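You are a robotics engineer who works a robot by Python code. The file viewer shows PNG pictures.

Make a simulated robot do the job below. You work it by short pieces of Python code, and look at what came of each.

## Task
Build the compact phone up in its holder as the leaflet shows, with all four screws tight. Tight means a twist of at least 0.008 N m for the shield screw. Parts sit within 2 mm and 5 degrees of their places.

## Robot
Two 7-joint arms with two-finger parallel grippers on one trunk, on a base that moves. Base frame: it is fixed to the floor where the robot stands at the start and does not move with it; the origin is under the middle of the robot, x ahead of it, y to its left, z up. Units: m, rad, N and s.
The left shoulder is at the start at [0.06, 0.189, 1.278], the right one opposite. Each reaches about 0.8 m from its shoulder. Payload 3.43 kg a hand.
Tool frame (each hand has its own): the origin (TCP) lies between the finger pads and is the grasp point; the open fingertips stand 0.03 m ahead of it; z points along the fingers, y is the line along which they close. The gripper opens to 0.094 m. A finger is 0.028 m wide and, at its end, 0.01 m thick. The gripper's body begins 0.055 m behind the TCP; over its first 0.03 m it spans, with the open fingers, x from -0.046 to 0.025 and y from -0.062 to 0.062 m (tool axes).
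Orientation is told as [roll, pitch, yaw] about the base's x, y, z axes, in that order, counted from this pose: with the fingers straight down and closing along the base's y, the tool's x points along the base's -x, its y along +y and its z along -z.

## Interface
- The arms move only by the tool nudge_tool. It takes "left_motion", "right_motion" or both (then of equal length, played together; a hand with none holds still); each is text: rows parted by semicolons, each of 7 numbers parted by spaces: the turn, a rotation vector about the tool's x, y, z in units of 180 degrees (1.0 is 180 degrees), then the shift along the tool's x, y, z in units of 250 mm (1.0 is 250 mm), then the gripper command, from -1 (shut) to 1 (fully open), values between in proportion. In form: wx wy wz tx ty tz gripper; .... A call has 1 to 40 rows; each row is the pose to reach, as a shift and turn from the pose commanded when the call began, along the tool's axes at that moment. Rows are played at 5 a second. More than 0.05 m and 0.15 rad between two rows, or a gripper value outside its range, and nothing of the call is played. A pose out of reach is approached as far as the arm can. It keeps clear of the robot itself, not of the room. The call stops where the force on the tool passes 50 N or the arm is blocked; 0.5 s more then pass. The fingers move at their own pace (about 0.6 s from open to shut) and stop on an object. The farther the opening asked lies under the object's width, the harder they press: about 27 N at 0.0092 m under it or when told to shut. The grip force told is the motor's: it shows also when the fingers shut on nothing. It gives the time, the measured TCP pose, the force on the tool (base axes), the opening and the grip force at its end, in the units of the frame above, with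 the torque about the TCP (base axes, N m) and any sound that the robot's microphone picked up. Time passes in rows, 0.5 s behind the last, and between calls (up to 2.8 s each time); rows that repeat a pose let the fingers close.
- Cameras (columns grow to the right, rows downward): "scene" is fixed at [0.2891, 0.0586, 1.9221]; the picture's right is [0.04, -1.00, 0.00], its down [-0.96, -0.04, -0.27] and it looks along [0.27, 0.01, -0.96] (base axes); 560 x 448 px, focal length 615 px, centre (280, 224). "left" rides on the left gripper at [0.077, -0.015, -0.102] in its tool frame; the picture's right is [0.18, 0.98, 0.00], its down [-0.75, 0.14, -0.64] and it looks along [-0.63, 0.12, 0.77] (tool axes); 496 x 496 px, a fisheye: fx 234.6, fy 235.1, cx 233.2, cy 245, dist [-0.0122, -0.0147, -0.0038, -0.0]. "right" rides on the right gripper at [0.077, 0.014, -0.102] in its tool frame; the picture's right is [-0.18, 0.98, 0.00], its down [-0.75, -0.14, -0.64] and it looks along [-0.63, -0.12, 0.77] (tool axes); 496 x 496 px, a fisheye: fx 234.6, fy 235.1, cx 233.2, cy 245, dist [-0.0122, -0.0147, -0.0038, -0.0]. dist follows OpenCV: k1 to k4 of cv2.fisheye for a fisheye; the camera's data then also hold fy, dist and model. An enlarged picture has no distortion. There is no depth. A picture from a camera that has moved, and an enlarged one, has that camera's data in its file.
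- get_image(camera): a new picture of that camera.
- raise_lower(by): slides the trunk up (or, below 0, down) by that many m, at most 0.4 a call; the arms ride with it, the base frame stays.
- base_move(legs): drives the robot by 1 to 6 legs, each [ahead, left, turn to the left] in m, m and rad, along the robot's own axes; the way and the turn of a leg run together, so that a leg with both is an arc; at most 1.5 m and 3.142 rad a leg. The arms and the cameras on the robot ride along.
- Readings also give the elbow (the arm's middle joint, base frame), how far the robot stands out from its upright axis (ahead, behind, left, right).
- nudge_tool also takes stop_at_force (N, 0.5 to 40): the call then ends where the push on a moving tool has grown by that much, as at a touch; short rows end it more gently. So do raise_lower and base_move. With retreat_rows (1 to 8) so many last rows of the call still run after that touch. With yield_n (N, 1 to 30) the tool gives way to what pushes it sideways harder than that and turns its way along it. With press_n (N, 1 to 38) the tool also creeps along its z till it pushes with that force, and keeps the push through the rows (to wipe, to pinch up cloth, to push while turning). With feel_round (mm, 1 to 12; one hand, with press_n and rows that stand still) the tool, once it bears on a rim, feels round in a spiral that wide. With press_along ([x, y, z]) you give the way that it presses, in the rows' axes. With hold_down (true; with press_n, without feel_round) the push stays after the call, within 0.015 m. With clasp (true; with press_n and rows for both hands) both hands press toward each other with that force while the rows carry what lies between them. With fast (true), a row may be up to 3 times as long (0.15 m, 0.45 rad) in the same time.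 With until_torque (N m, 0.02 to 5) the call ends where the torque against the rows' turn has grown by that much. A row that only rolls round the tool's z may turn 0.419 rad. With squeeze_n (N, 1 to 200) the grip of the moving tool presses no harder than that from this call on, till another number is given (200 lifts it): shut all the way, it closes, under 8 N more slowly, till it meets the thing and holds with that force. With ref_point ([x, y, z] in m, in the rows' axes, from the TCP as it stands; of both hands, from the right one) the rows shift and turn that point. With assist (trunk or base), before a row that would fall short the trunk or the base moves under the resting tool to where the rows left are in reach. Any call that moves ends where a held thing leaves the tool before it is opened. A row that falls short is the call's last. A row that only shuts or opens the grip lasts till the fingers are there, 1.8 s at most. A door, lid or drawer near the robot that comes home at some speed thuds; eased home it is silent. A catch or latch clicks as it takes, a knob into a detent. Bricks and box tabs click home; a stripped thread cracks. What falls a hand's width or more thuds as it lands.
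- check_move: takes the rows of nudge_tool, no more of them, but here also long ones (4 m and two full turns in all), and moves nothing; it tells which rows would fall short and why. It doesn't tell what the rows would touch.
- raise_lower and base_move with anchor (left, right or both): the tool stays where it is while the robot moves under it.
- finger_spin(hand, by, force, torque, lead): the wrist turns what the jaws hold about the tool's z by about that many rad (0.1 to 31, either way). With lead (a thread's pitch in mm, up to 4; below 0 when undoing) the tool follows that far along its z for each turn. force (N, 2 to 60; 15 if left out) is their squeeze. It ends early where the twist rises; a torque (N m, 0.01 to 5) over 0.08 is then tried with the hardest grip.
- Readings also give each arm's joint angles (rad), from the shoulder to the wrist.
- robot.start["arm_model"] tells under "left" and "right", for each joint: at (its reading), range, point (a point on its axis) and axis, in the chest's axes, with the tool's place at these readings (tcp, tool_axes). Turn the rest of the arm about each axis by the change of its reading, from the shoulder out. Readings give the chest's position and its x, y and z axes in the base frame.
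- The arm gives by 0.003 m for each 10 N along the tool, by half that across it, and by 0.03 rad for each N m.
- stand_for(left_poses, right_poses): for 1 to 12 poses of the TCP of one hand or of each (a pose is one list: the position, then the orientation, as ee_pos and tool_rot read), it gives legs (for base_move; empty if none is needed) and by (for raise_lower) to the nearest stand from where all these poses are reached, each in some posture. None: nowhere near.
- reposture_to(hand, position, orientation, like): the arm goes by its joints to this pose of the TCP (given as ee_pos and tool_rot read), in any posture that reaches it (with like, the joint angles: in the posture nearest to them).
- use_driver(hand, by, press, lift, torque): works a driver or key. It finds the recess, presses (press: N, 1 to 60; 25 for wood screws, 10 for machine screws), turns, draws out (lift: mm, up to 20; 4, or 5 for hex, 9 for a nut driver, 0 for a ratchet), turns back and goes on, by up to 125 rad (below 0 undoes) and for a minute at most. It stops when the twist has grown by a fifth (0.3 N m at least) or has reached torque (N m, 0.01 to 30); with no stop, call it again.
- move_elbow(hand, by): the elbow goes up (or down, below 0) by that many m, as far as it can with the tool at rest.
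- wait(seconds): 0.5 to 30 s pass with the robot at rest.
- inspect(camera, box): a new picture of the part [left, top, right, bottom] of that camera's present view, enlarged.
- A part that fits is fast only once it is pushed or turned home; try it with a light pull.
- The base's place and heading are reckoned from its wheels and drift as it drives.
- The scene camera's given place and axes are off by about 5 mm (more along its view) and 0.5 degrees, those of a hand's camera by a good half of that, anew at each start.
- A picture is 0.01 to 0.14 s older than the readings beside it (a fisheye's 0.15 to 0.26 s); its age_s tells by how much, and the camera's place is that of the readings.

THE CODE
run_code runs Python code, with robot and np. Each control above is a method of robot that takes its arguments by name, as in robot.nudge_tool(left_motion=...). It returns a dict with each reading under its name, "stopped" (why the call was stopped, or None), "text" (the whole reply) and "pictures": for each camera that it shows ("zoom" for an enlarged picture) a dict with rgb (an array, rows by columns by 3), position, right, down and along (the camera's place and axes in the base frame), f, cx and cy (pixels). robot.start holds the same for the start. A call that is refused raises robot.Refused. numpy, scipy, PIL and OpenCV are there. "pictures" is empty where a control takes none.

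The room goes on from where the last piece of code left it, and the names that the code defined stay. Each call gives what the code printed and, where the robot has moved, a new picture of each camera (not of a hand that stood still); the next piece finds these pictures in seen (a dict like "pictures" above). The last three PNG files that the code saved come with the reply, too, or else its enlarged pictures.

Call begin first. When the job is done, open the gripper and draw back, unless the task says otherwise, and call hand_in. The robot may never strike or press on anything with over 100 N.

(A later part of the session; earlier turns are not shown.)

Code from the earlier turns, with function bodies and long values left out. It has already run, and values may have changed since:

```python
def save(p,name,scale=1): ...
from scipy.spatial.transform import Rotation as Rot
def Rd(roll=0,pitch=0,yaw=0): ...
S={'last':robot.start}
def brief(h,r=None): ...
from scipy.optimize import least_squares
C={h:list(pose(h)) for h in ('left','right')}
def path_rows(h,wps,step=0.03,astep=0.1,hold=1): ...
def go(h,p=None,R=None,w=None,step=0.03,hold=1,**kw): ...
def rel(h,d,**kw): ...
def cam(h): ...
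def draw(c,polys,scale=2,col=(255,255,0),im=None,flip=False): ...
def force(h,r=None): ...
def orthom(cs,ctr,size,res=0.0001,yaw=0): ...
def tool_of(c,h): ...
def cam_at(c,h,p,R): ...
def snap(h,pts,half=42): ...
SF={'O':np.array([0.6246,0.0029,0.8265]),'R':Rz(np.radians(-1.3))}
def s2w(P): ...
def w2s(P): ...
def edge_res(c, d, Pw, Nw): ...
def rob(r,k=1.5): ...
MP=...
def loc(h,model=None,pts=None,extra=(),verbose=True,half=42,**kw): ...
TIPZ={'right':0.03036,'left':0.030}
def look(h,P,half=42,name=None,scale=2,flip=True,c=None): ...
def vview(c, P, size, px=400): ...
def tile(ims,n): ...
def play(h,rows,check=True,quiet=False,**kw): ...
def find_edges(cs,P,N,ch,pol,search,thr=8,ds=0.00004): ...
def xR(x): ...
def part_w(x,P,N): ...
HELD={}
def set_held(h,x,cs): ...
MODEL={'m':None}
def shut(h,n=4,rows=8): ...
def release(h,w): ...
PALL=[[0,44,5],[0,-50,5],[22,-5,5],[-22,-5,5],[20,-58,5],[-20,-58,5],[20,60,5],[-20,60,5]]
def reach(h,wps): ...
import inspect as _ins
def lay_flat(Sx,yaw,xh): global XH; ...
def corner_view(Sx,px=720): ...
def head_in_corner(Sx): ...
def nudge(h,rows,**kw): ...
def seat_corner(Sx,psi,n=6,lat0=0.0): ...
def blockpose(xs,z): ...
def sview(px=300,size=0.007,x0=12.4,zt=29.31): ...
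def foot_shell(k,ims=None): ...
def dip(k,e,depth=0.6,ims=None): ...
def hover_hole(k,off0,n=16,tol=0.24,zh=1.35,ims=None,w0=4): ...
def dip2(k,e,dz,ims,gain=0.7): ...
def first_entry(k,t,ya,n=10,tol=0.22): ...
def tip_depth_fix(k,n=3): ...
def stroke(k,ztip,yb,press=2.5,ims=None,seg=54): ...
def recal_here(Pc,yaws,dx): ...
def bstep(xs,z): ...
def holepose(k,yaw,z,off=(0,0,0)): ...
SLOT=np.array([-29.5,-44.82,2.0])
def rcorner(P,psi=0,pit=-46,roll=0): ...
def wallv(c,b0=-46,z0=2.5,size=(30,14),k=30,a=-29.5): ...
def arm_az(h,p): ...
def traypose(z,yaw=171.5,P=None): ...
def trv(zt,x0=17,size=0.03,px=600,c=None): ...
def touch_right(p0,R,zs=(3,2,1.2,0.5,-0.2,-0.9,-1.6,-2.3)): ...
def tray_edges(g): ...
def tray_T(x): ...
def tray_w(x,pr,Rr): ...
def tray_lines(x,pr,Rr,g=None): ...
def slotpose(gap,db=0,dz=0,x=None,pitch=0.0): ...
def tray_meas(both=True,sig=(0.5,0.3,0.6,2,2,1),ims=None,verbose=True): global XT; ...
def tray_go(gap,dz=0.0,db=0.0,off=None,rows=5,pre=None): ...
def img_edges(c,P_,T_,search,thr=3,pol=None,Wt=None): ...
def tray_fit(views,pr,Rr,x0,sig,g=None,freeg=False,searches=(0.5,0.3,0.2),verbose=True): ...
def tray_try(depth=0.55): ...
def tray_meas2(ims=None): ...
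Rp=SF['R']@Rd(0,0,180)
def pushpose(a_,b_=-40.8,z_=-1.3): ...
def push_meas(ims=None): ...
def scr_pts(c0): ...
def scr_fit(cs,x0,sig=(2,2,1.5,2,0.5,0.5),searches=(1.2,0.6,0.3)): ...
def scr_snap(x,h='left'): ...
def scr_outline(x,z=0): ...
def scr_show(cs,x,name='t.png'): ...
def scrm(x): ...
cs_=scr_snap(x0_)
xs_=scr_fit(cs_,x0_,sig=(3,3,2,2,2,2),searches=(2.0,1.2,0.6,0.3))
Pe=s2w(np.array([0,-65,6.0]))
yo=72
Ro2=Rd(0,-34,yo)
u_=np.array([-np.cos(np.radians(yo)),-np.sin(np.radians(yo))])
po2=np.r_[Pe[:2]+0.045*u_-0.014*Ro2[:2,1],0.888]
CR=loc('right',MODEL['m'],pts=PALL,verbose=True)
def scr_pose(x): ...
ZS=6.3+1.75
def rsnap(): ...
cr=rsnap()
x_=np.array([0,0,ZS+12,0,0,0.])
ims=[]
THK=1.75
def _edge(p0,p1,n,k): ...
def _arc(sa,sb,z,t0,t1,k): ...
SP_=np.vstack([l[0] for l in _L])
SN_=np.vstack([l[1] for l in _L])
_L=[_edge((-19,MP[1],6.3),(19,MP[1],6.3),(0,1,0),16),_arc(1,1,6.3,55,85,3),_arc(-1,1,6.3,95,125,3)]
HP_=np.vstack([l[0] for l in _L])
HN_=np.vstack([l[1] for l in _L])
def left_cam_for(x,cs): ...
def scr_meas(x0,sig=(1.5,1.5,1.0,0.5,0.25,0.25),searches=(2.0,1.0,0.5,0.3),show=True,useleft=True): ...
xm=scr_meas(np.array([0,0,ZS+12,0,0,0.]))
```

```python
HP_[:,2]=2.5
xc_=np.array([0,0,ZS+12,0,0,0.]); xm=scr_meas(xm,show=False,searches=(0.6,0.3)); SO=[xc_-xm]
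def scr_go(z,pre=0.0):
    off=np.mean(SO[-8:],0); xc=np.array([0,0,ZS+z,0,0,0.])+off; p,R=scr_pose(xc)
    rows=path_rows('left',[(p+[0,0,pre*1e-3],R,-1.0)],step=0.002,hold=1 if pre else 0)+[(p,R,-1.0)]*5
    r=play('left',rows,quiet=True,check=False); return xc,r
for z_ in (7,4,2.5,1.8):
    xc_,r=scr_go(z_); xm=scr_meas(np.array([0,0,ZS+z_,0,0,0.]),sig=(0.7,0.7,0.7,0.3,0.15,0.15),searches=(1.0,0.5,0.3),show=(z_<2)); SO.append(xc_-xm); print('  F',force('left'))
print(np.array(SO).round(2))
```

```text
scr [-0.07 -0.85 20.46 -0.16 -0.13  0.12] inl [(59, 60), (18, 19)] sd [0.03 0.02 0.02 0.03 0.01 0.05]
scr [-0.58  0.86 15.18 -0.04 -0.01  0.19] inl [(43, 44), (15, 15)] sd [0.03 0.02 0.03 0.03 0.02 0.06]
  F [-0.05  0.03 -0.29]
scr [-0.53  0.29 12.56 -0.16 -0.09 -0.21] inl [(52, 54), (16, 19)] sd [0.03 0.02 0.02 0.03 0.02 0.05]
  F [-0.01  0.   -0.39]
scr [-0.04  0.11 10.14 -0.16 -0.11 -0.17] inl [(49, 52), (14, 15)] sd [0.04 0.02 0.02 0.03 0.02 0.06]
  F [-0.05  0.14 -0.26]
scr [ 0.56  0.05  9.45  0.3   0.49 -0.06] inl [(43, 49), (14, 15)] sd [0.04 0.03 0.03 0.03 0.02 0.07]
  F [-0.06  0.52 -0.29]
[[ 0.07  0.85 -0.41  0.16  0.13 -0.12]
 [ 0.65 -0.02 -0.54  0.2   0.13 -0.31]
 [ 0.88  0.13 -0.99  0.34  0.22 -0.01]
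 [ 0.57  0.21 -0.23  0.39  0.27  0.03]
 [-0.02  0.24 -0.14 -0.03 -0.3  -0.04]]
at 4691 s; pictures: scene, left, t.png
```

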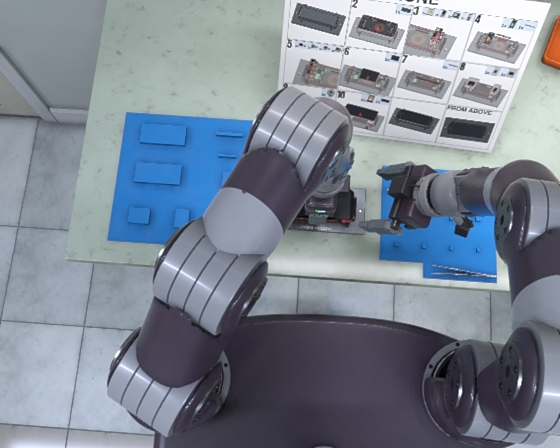

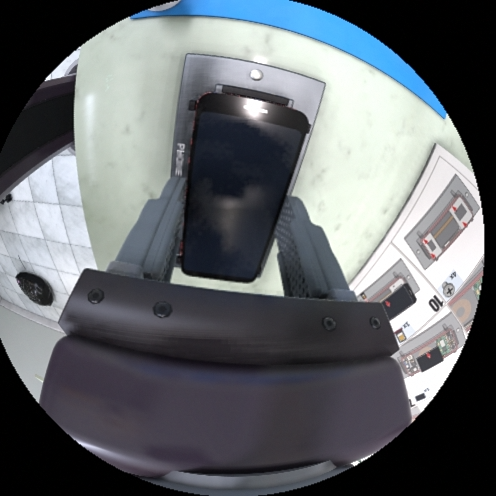

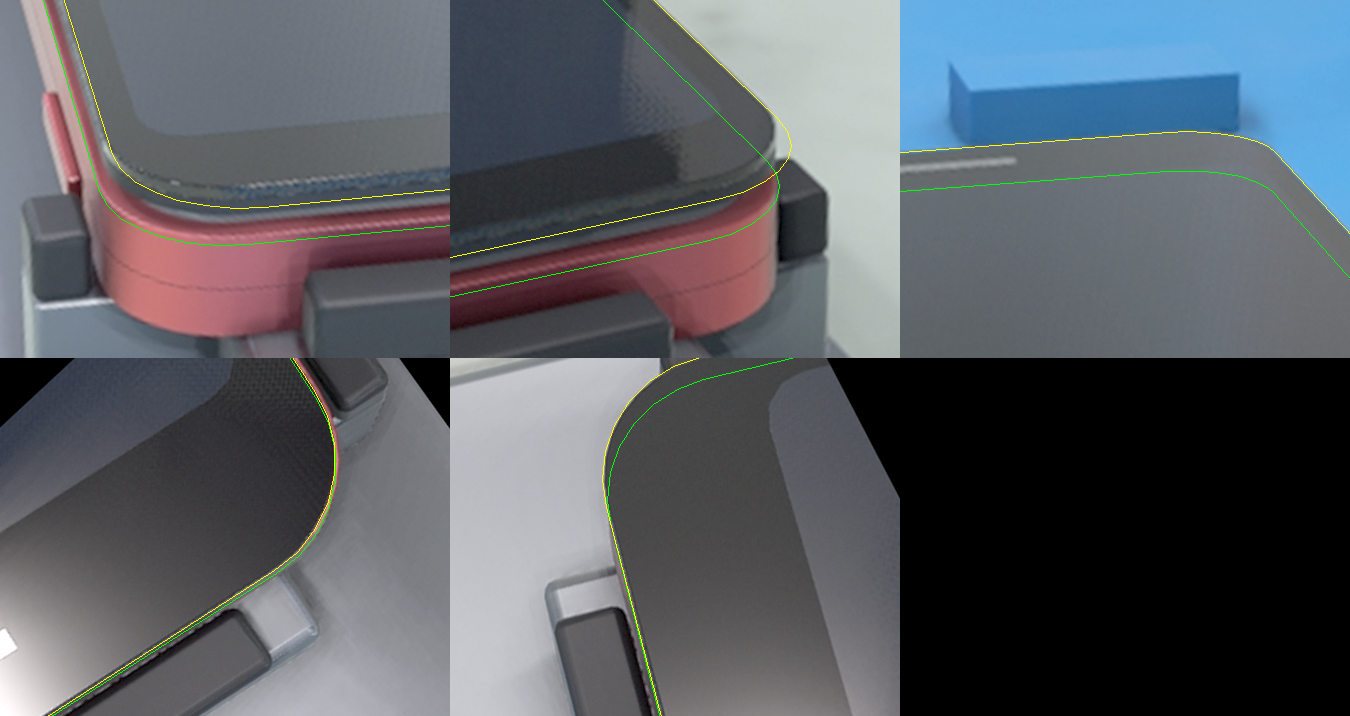

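```python
src_=_ins.getsource(scr_meas).replace("'R' if z_<0 else 'lum'","'red' if z_<0 else 'lum'"); exec(src_)
SO.pop()
xm=scr_meas(np.array([0,0,ZS+1.8,0,0,0.]),sig=(0.7,0.7,0.7,0.3,0.15,0.15),searches=(0.7,0.4,0.3)); SO.append(xc_-xm)
```

```text
scr [0.32 0.09 9.81 0.05 0.16 0.06] inl [(46, 48), (19, 19)] sd [0.04 0.02 0.02 0.03 0.02 0.06]
at 4691 s; pictures: t.png
```

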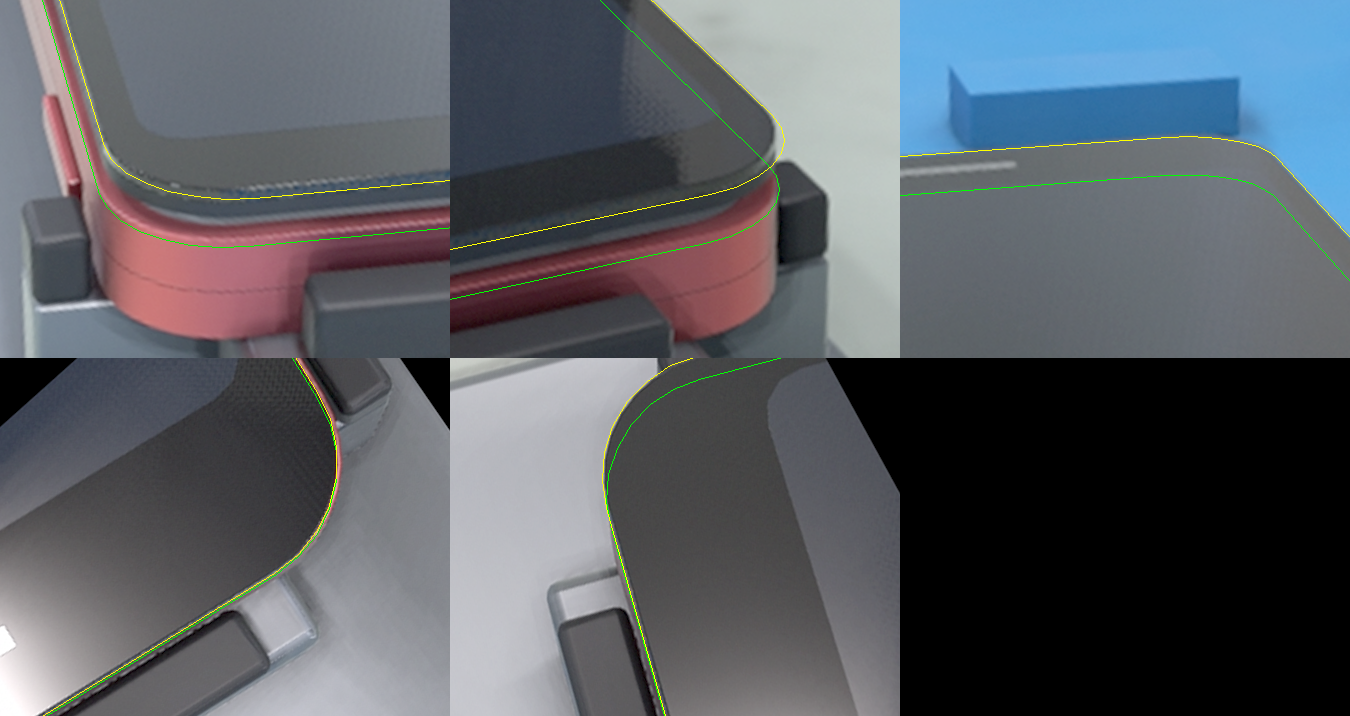

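```python
SO.pop(); SO.append(xc_-np.array([0.0,0.1,10.1,-0.15,-0.1,0]))
_L=[_edge((MP[0],-56,0),(MP[0],-25,0),(1,0,0),12),_edge((MP[0],30,0),(MP[0],56,0),(1,0,0),10),_arc(1,1,0,10,80,5),_edge((-15,MP[1],0),(20,MP[1],0),(0,1,0),10),_arc(1,-1,0,340,358,5)]
SP_=np.vstack([l[0] for l in _L]); SN_=np.vstack([l[1] for l in _L])
for z_ in (1.2,0.6,0.1,-0.4,-0.9,-1.4):
    xc_,r=scr_go(z_); f=force('left'); print(z_,f,S['last']['left_wrist_torque'],'heard' in r['text'])
    if f[2]>0.6: break
xm=scr_meas(np.array([0,0,ZS+0.05,0,0,0.]),sig=(0.7,0.7,0.15,0.4,0.1,0.1),searches=(0.8,0.4,0.3))
```

```text
1.2 [ 0.14 -0.09 -0.56] [-0.01, -0.03, -0.01] False
NOTE ['heard: snap']
0.6 [ 0.04 -0.37  1.66] [-0.09, 0.04, -0.03] True
scr [ 0.8   0.06  8.3   0.07 -0.11 -0.05] inl [(23, 24), (20, 20)] sd [0.09 0.02 0.1  0.06 0.07 0.1 ]
at 4694 s; pictures: scene, t.png
```

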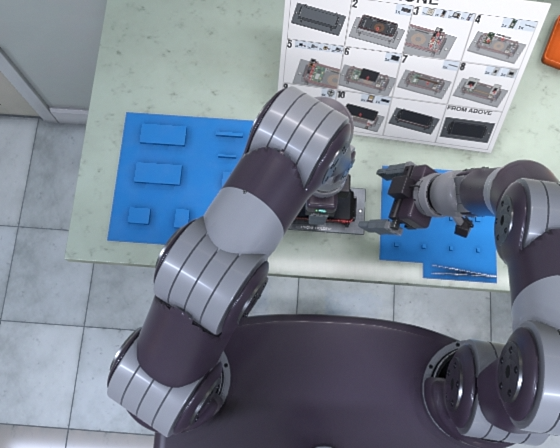

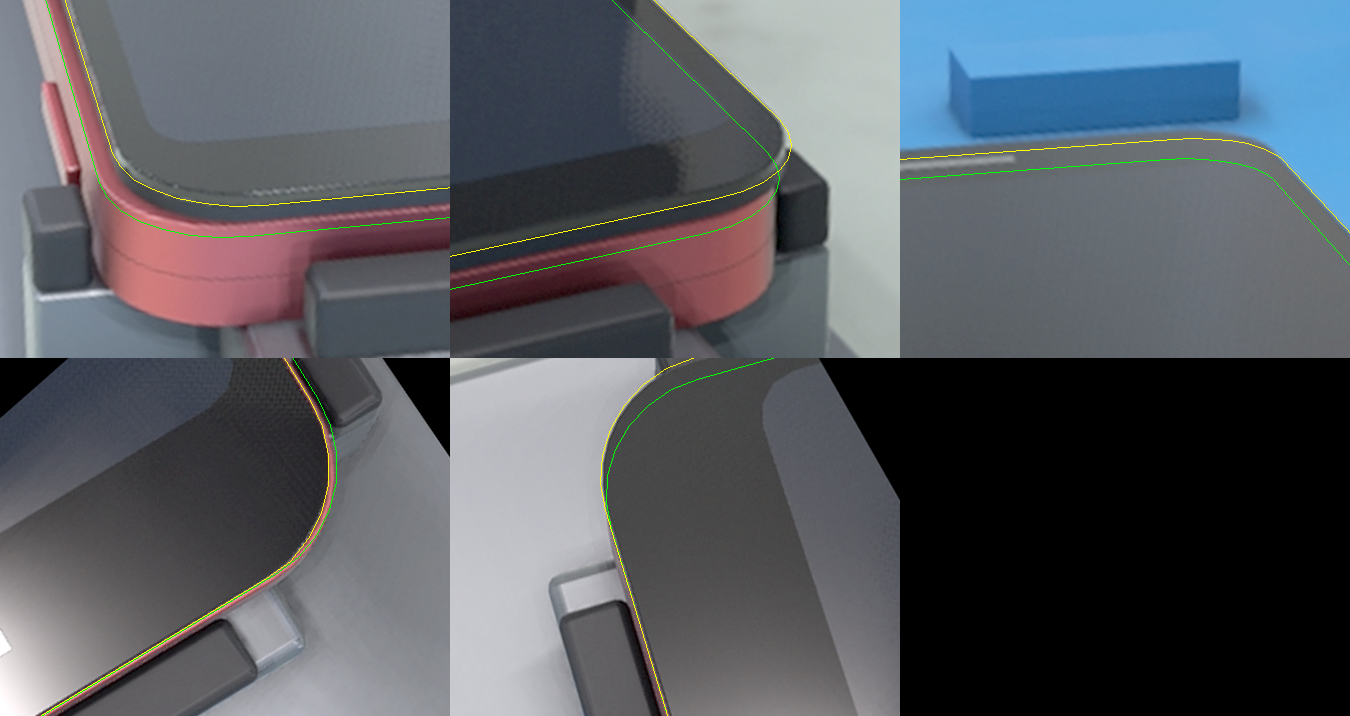

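```python
r=release('left',0.070); print('heard' in r['text'])
rel('left',[0,0,0.012],step=0.004,hold=3,quiet=True)
def scr_view(name='t.png',x=None):
    cr=rsnap(); ims=[]; x=np.array([0,0,ZS,0,0,0.]) if x is None else x
    for c_,q,sz in zip(cr,((-22,-60,6),(22,-60,6),(15,55,8)),(0.028,0.028,0.04)):
        v=vview(c_,s2w(np.array(q,float)),(sz,sz*0.8),450); v['rgb']=np.uint8(255*(v['rgb']/255.)**0.6); ims.append(v['rgb'][:358].copy())
        v['rgb']=np.array(draw(v,[scr_outline(np.array([0,0,6.3,0,0,0.]))],1,(0,255,0)))
        ims.append(np.array(draw(v,[scr_outline(x)],1,(255,255,0)))[:358])
    save(tile(ims[0::2]+ims[1::2],3),name)
scr_view()
```

```text
left at [0.6254 0.0043 0.8621] [  0.4   0.4 -91.3] err [ 1.2 -0.  -0.3] [ 0.2 -0.   0.1] F [-0.08, -0.22, 0.21] w 0.0697 gf 0.1
False
at 4696 s; pictures: scene, left, t.png
```

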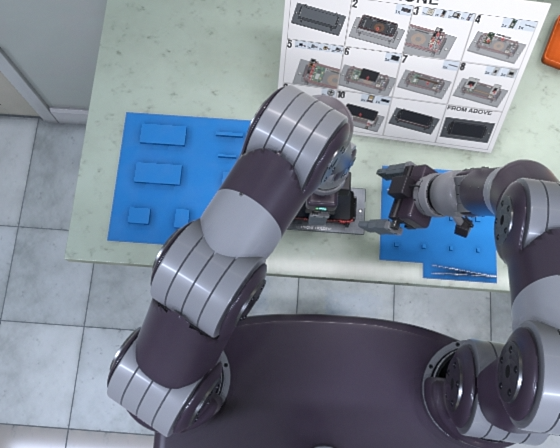

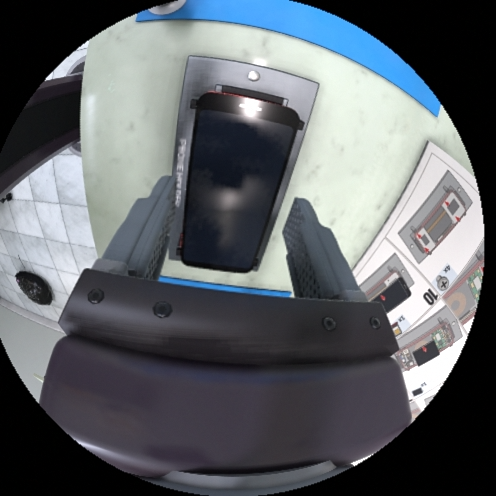

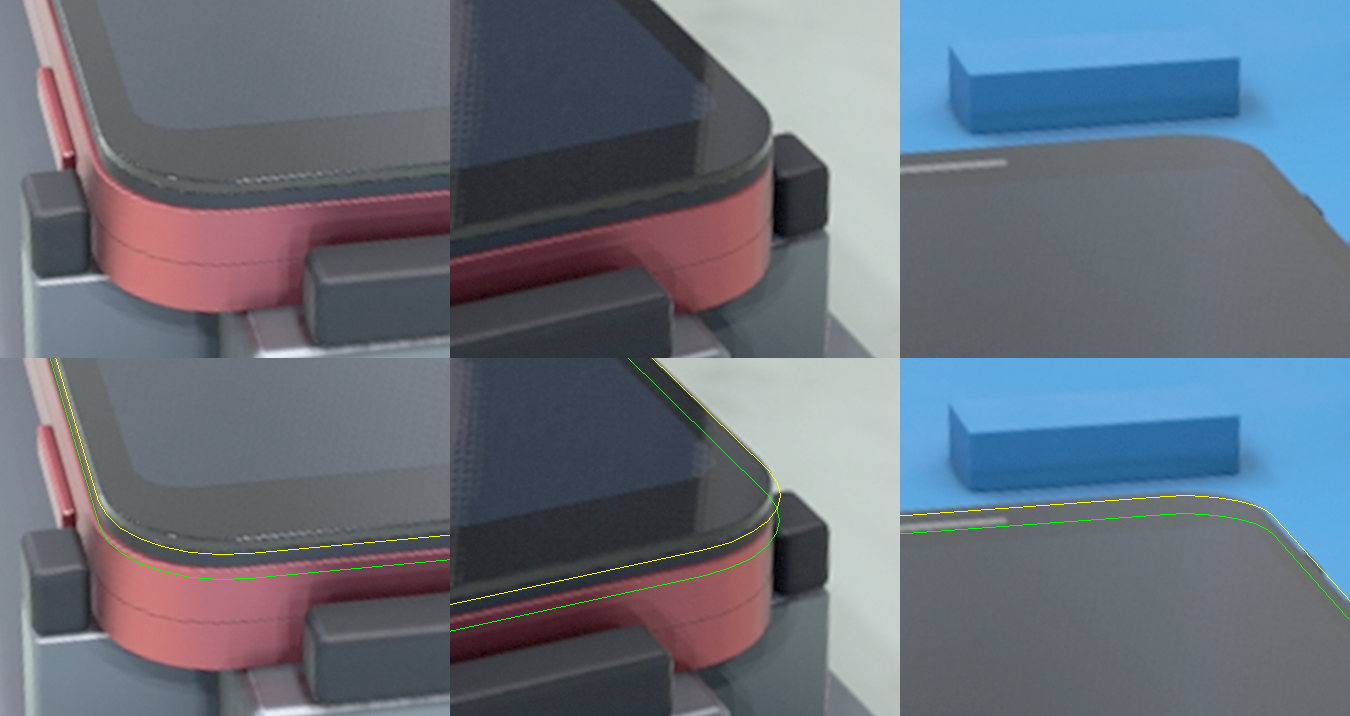

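```python
Rpz=SF['R']@Rd(0,0,-90)
def scr_press(a_,b_,fmax=5.5):
    P_=s2w(np.array([a_,b_,ZS]))-Rpz@np.array([0,0,TIPZ['left']])
    go('left',P_+[0,0,0.008],Rpz,hold=1,step=0.015,quiet=True); log=[]
    for z_ in (3,1.8,1.0,0.3,-0.4,-1.1,-1.7,-2.3,-2.9,-3.5):
        r=go('left',P_+[0,0,z_*1e-3],Rpz,hold=3,step=0.003,quiet=True,check=False); f=force('left'); log.append((z_,round(float(f[2]),1),'heard' in r['text']))
        if f[2]>fmax: break
    print(a_,b_,log); go('left',P_+[0,0,0.008],Rpz,hold=0,step=0.004,quiet=True)
shut('left',15,rows=6)
for b_ in (0,45,-30): scr_press(0,b_)
go('left',C['left'][0]+[0,0.03,0.02],hold=3,quiet=True)
scr_view()
```

```text
left at [0.6254 0.0043 0.8741] [  0.4   0.4 -91.3] err [ 0.9 -1.2 -0.7] [ 0.2  0.2 -0.1] F [0.01, 0.11, 0.05] w 0.0001 gf 21.0
0 0 [(3, 0.1, False), (1.8, -0.0, False), (1.0, -0.4, False), (0.3, 1.9, False), (-0.4, 2.5, False), (-1.1, 5.1, False), (-1.7, 7.7, False)]
0 45 [(3, -0.1, False), (1.8, 0.2, False), (1.0, -0.1, False), (0.3, 1.5, False), (-0.4, 2.1, False), (-1.1, 5.3, False), (-1.7, 8.4, False)]
0 -30 [(3, 0.1, False), (1.8, 0.2, False), (1.0, -0.1, False), (0.3, 2.0, False), (-0.4, 2.0, False), (-1.1, 5.4, False), (-1.7, 5.2, False), (-2.3, 8.0, False)]
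at 4728 s; pictures: scene, left, t.png
```

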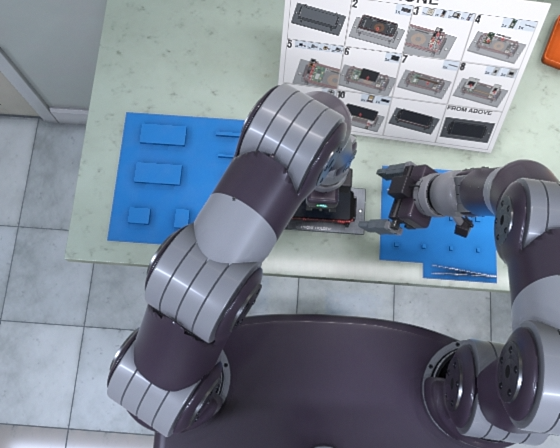

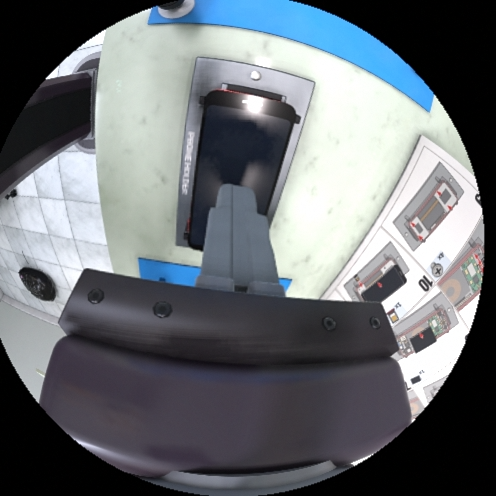

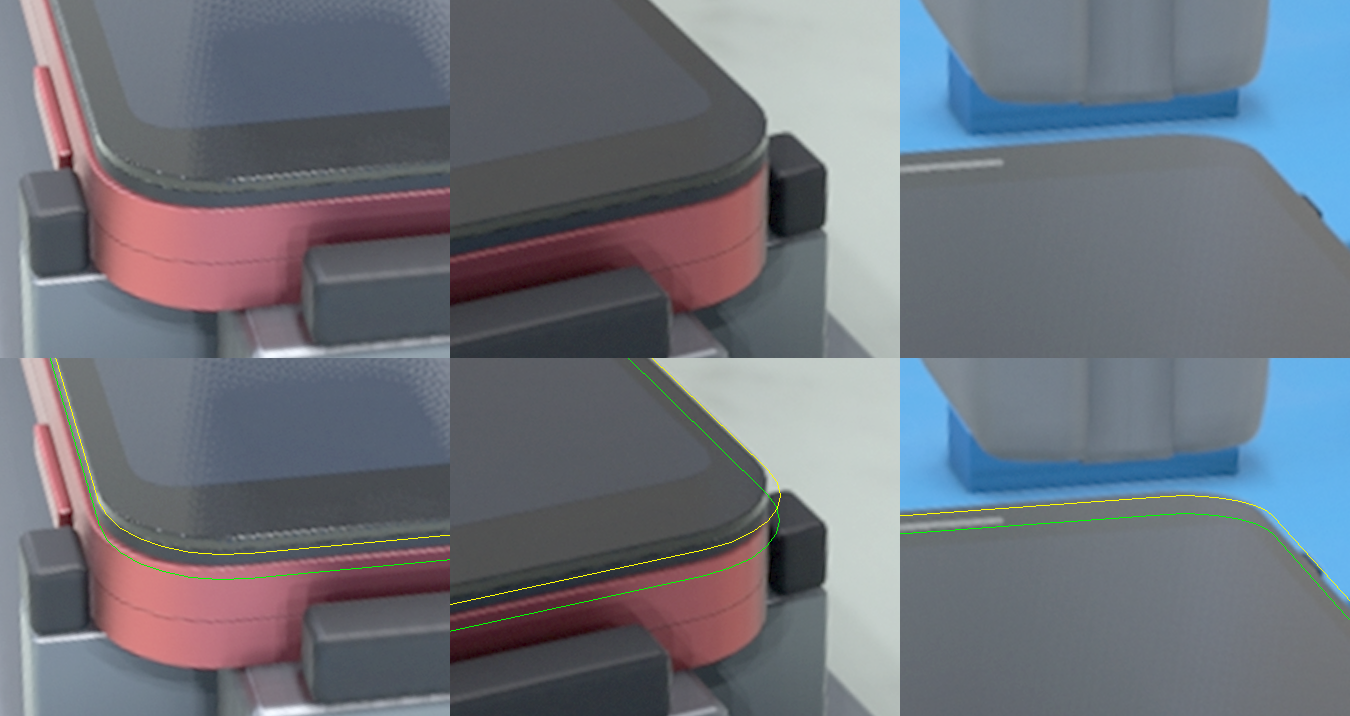

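```python
print(S.keys())
go('left',np.array([0.63,0.10,0.93]),Rd(0,0,-90),w=0.08,hold=0,quiet=True)
go('left',np.array([0.63,0.27,0.95]),Rd(0,0,-60),hold=0,quiet=True)
go('right',po2+[0,-0.03,0.05],Rd(0,-20,yo),hold=0,quiet=True)
go('right',np.array([0.64,-0.16,0.95]),Rd(0,0,30),hold=0,quiet=True); print(S['last']['right_joint angles'])
```

```text
dict_keys(['last'])
[-0.093, 0.553, 0.393, 1.939, -0.035, 0.25, -0.396]
at 4735 s; pictures: scene, right, left
```

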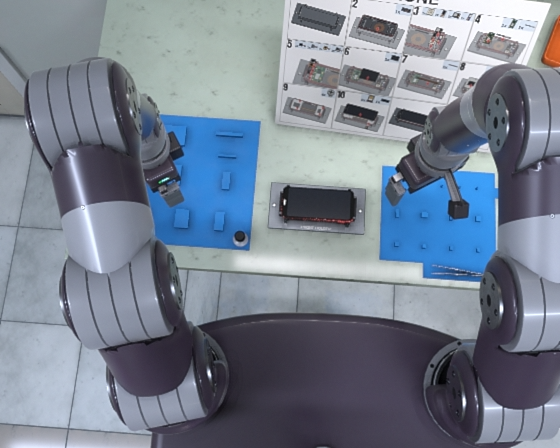

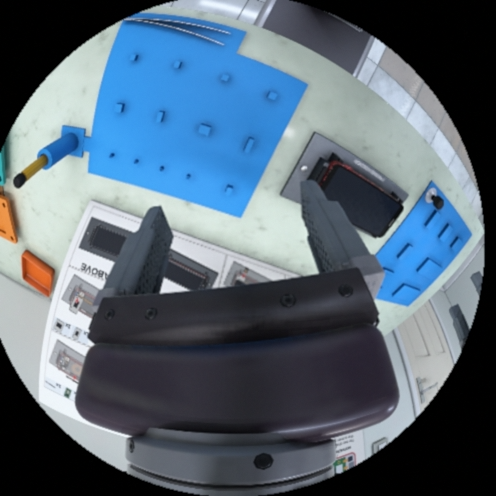

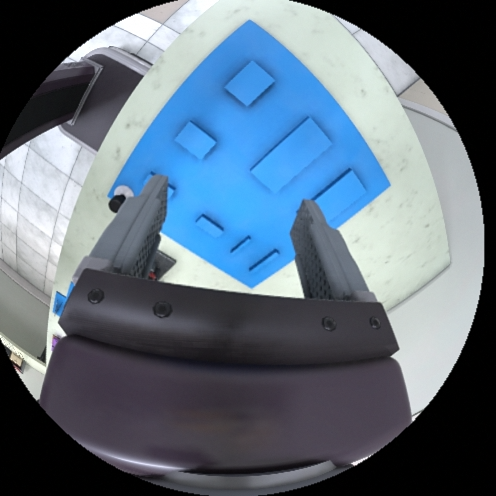

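```python
pq=np.array([0.64,-0.16,0.95]); az=arm_az('right',pq)
go('right',pq,Rd(0,0,az),hold=0,quiet=True); go('right',pq,Rd(0,-30,az),w=0.08,hold=0,quiet=True); print(S['last']['right_joint angles'])
PS=s2w(SLOT)
w1=rcorner(PS+[0.05,-0.03,0.09],0,-35); w2=rcorner(PS+[0.075,-0.012,0.05],0,-60); w3=rcorner(PS+[0.075,-0.012,0.028],0,-60)
go('right',*w1,hold=0,quiet=True); go('right',*w2,hold=0,quiet=True); go('right',*w3,hold=4,step=0.01,quiet=True); print(force('right'))
cf=snap('right',[PS,s2w(np.array([-29.5,0,2.])),s2w(np.array([-29.5,50,2.]))],half=42)
save(wallv(cf[0],size=(34,18)),'t.png'); save(cf[0]['rgb'][::-1,::-1].copy(),'t2.png',2)
```

```text
[-0.091, -0.288, 1.459, 1.648, 0.023, -0.208, -0.019]
[-0.16 -0.05 -0.05]
at 4743 s; pictures: scene, right, t.png, t2.png
```

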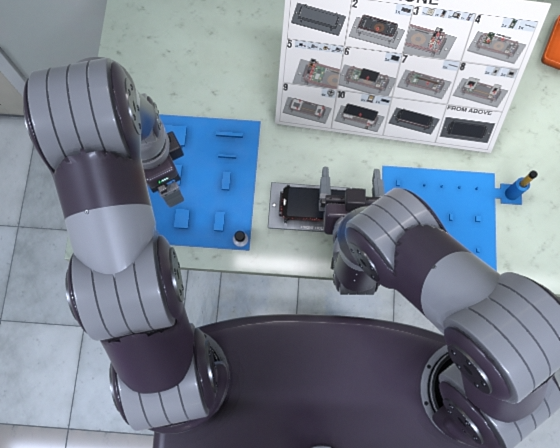

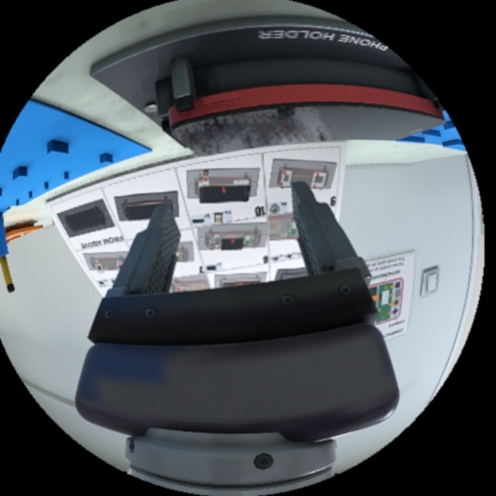

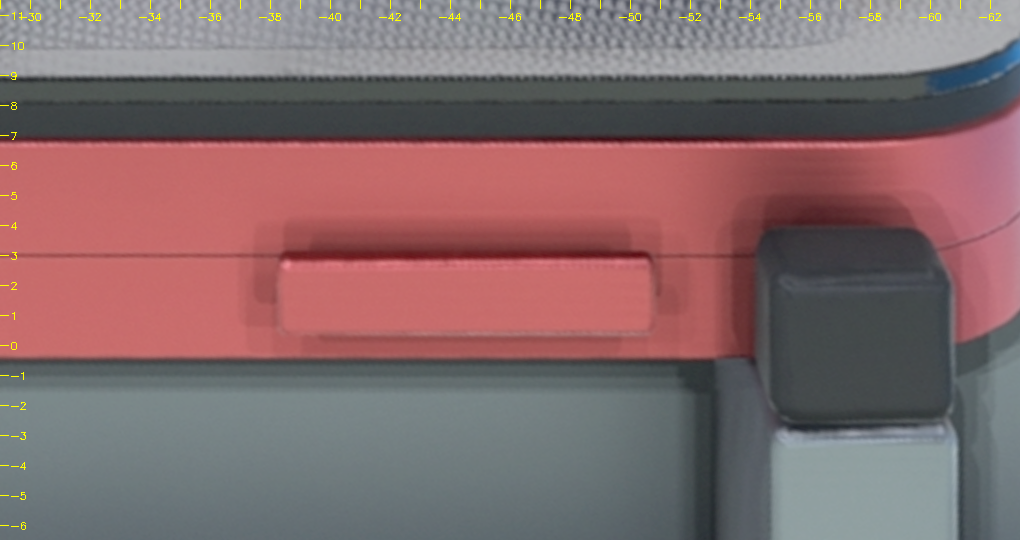

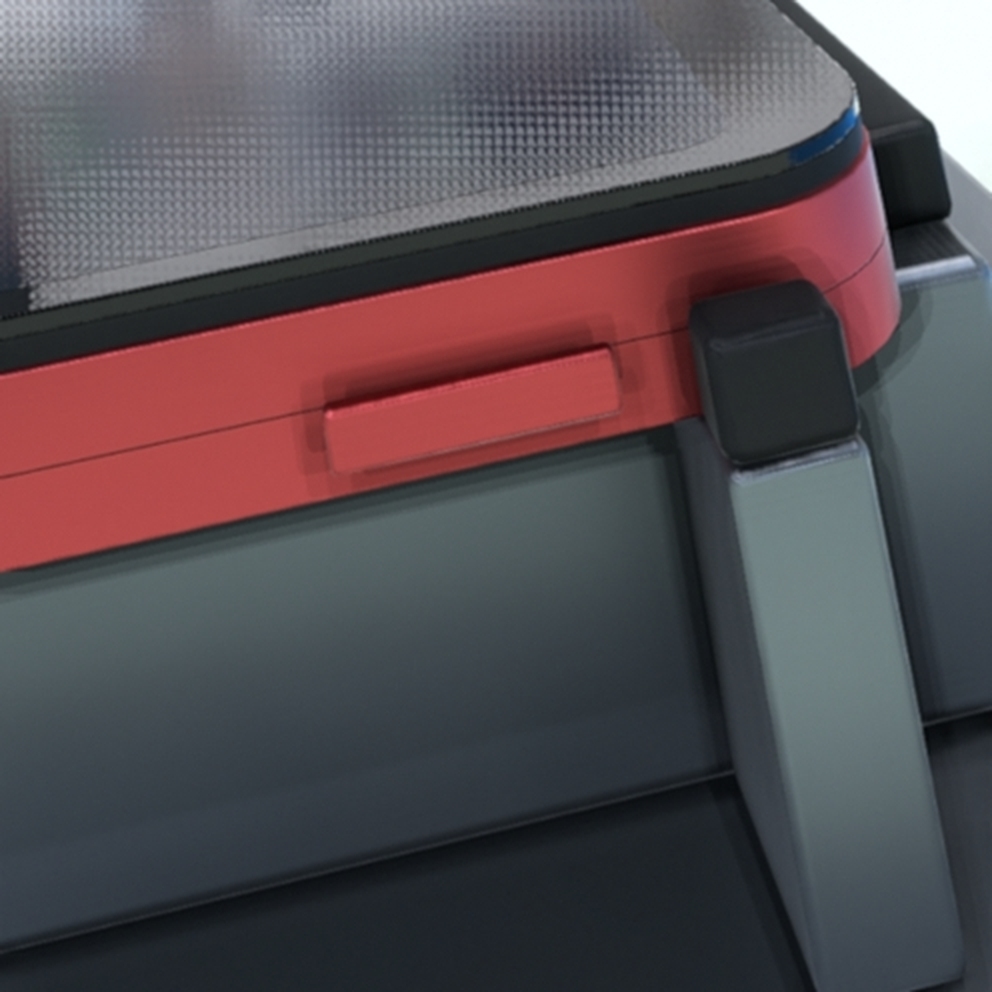

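```python
save(np.vstack([wallv(cf[1],b0=0,size=(50,16),k=20),wallv(cf[2],b0=46,size=(50,16),k=20)]),'t2.png')
go('right',*w2,hold=0,quiet=True); go('right',*w1,hold=0,quiet=True)
pq=np.array([0.65,-0.15,0.92]); az=arm_az('right',pq)
go('right',pq,Rd(0,-30,az),hold=0,quiet=True); go('right',pq,Rd(0,0,az),hold=0,quiet=True); print(S['last']['right_joint angles'])
go('right',np.array([0.60,-0.09,0.92]),Rd(0,0,90),w=0.01,hold=0,quiet=True)
p_,R_=pushpose(-45,-41.2); go('right',p_+[0,0,0.035],R_,hold=0,quiet=True); shut('right',15,rows=4)
go('right',p_,R_,hold=4,step=0.01,quiet=True); print(S['last']['right_joint angles'],force('right'))
Pq=s2w(np.array([-33,-45,3.])); c_=snap('right',[Pq],half=40)[0]
save(vview(c_,Pq,(0.05,0.035),700)['rgb'],'t.png')
```

```text
[-0.117, 0.689, 0.382, 1.862, -0.009, 0.206, 0.007]
right at [ 0.5678 -0.0367  0.8899] [  0.    0.  178.4] err [-2.6  1.1 -0.8] [-0.4 -0.2  0.4] F [0.06, -0.03, -0.02] w 0.0 gf 11.7
[-0.531, 0.707, 0.684, 1.738, -0.557, 0.014, -2.033] [ 0.06  0.24 -0.21]
at 4758 s; pictures: scene, right, t2.png, t.png
```

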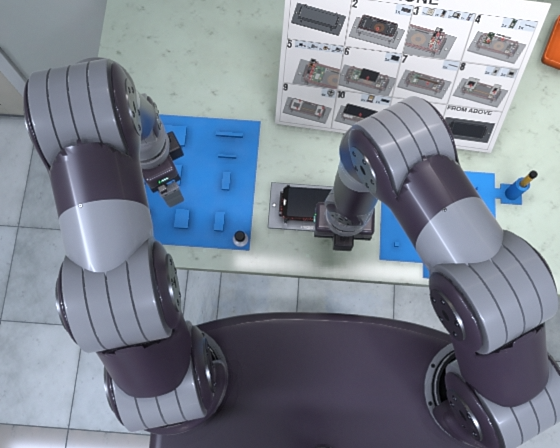

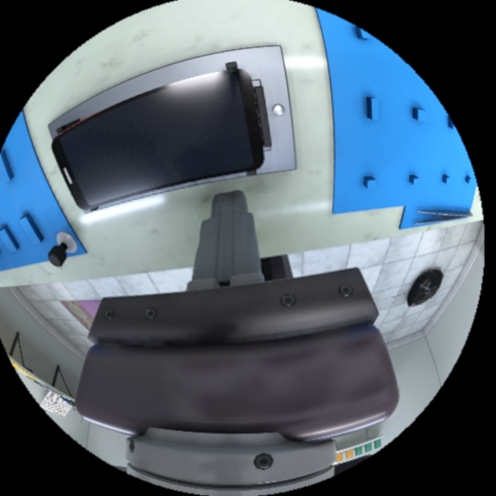

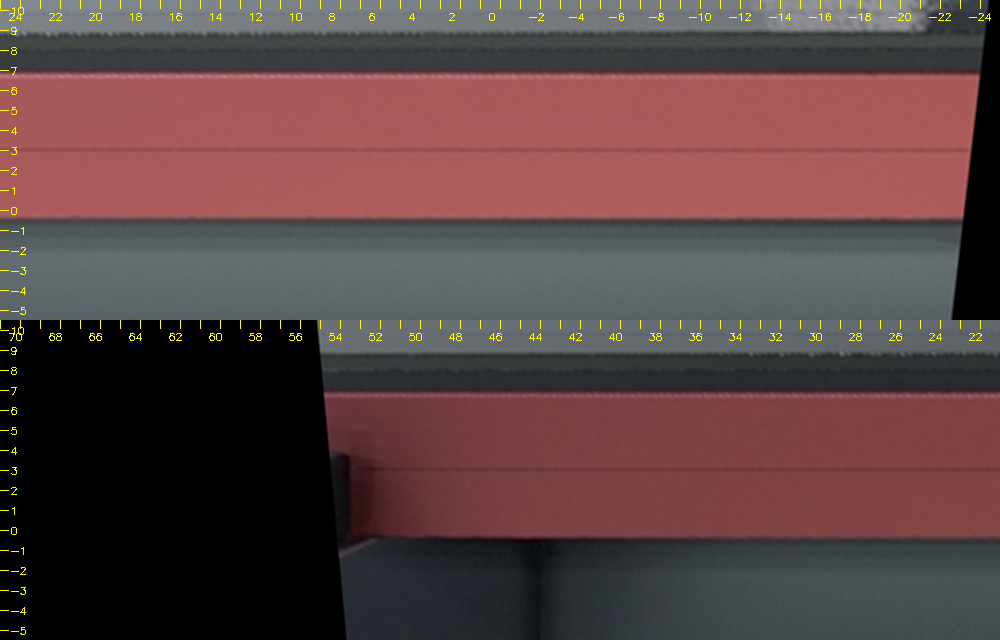

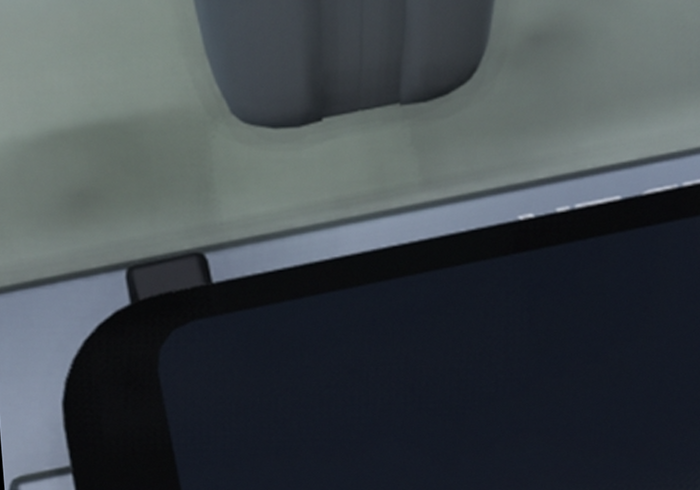

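```python
Rp0=Rp.copy(); Rp=SF['R']@Rd(0,5,180)
p_,R_=pushpose(-45,-41.2,-0.3); print(reach('right',[(p_,R_)]))
go('right',p_,R_,hold=3,quiet=True); print(S['last']['right_joint angles'],force('right'))
go('right',*pushpose(-35,-41.2,-0.3),hold=2,step=0.003,quiet=True)
for a_ in (-32.5,-31.3,-30.3,-29.4,-28.6,-27.8,-27.0,-26.2,-25.4,-24.6):
    p_,R_=pushpose(a_,-41.2,-0.3); r=go('right',p_,R_,hold=4,step=0.001,quiet=True,check=False); f=force('right'); print(a_,f,'heard' in r['text'])
    if np.linalg.norm(f)>11 or 'heard' in r['text']: break
Pq=s2w(np.array([-31,-45,3.])); c_=snap('right',[Pq],half=40)[0]
save(vview(c_,Pq,(0.05,0.035),700)['rgb'],'t.png')
go('right',*pushpose(-45,-41.2,-0.3),hold=2,step=0.003,quiet=True)
```

```text
every row is in reach
[-0.564, 0.37, 1.241, 1.391, -0.642, 0.084, -1.911] [ 0.02  0.2  -0.47]
-32.5 [ 0.03 -0.04  0.14] False
-31.3 [-0.46 -0.14  0.  ] False
-30.3 [-1.86  0.05 -0.13] False
-29.4 [-4.81  0.26 -0.11] False
-28.6 [-6.77  0.35  0.12] False
-27.8 [-7.26  0.2   0.19] False
-27.0 [-8.66  0.98 -0.68] False
-26.2 [-10.15   1.18   0.55] False
-25.4 [-10.49   1.41   0.97] False
-24.6 [-11.96   2.11   1.43] False
at 4774 s; pictures: scene, right, t.png
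```

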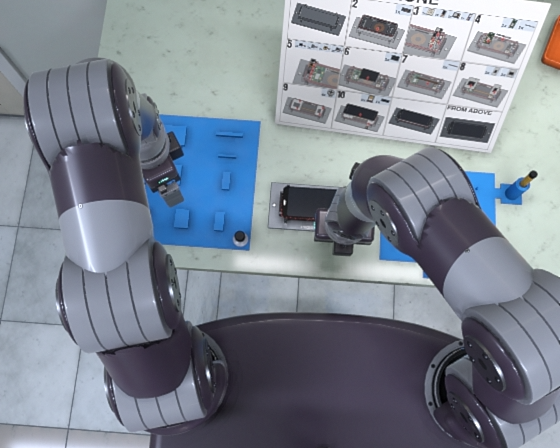

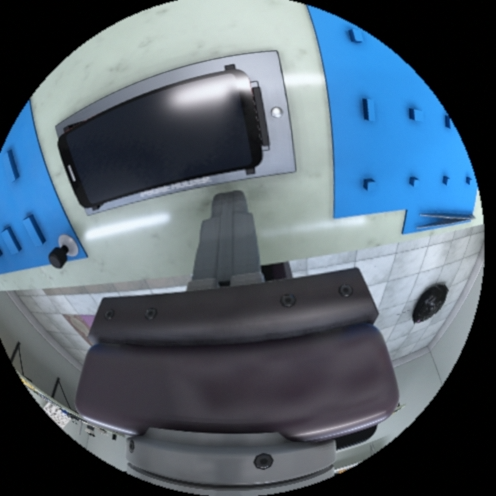

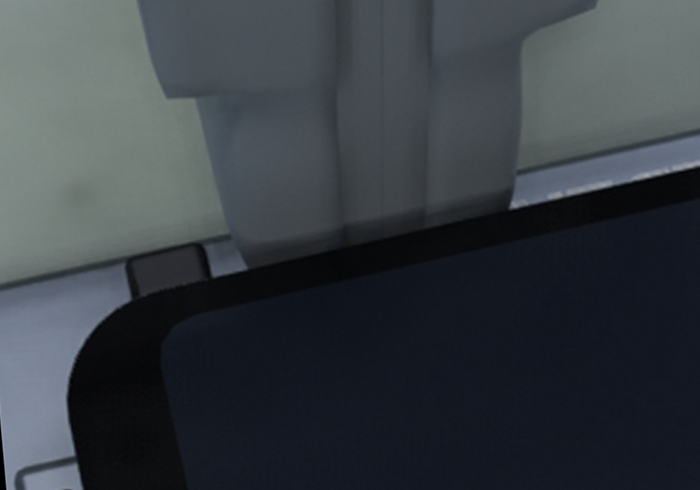

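```python
go('right',*pushpose(-33,-41.2,-0.3),hold=1,step=0.003,quiet=True)
heard=False
for a_,db,dz in ((-30.8,0,0),(-29.6,0,0),(-29.6,-0.7,0),(-29.6,-0.7,0.6),(-29.6,0,0.6),(-29.6,0.7,0.6),(-29.6,0.7,0),(-29.6,0,0),(-29.6,-0.4,-0.4)):
    p_,R_=pushpose(a_,-41.2+db,-0.3+dz); r=go('right',p_,R_,hold=4,step=0.001,quiet=True,check=False); f=force('right'); heard|='heard' in r['text']; print(a_,db,dz,f,'heard' in r['text'])
    if np.linalg.norm(f)>9 or heard: break
go('right',*pushpose(-45,-41.2,-0.3),hold=2,step=0.003,quiet=True)
go('right',C['right'][0]+[0,0,0.05],Rp0,hold=0,quiet=True); print(S['last']['right_joint angles'])
go('right',np.array([0.62,-0.12,0.93]),Rd(0,0,90),w=0.08,hold=0,quiet=True); print(S['last']['right_joint angles'])
go('right',pq,Rd(0,0,az),hold=0,quiet=True); print(S['last']['right_joint angles'])
```

```text
-30.8 0 0 [-1.54  0.35  0.04] False
-29.6 0 0 [-4.95  0.15 -0.05] False
-29.6 -0.7 0 [-5.29  0.23  0.03] False
-29.6 -0.7 0.6 [-5.21  0.18  0.09] False
-29.6 0 0.6 [-5.26  0.3  -0.12] False
-29.6 0.7 0.6 [-5.18 -0.24 -0.27] False
-29.6 0.7 0 [-5.04 -0.34 -0.06] False
-29.6 0 0 [-3.03  0.64 -0.27] False
-29.6 -0.4 -0.4 [-4.95  0.72 -0.85] False
[-0.532, 0.716, 0.365, 2.044, -0.443, 0.009, -2.136]
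[-0.218, 0.744, 0.18, 2.103, -0.019, 0.11, -1.332]
[-0.112, 0.782, 0.208, 1.974, 0.003, 0.173, -0.002]
at 4795 s; pictures: scene, right
```

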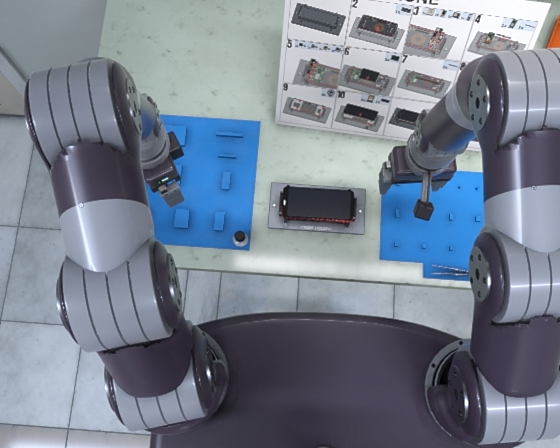

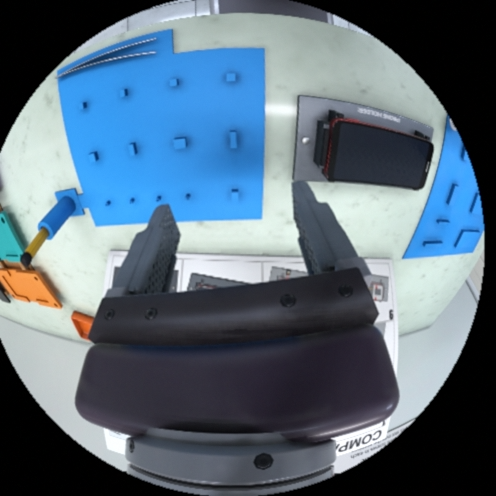

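```python
go('right',pq,Rd(0,-30,az),hold=0,quiet=True)
go('right',*w1,hold=0,quiet=True); go('right',*w2,hold=0,quiet=True); go('right',*w3,hold=4,step=0.01,quiet=True)
cf2=snap('right',[PS],half=42)
save(wallv(cf2[0],size=(34,18)),'t.png')
go('right',*w2,hold=0,quiet=True); go('right',*w1,hold=0,quiet=True)
go('right',pq,Rd(0,-30,az),hold=0,quiet=True); go('right',pq,Rd(0,0,az),hold=0,quiet=True)
go('right',np.array([0.58,-0.24,0.99]),Rd(0,0,0),w=0.094,hold=0,quiet=True)
go('left',np.array([0.624,0.1,0.93]),Rd(0,0,-90),w=0.094,hold=0,quiet=True)
go('left',np.array([0.612,-0.07,0.905]),Rd(0,0,-91.6),hold=4,quiet=True)
ct=snap('left',[s2w(np.array([i*20,j*52,6.])) for i in (1,-1) for j in (1,0,-1)],half=46)
im=orthom(ct,s2w(np.array([0,0,6.])),(0.085,0.165),res=0.000125,yaw=np.radians(-1.6)); save(np.uint8(255*(im/255.)**0.7),'t2.png')
```

```text
at 4812 s; pictures: scene, right, left, t.png, t2.png
```

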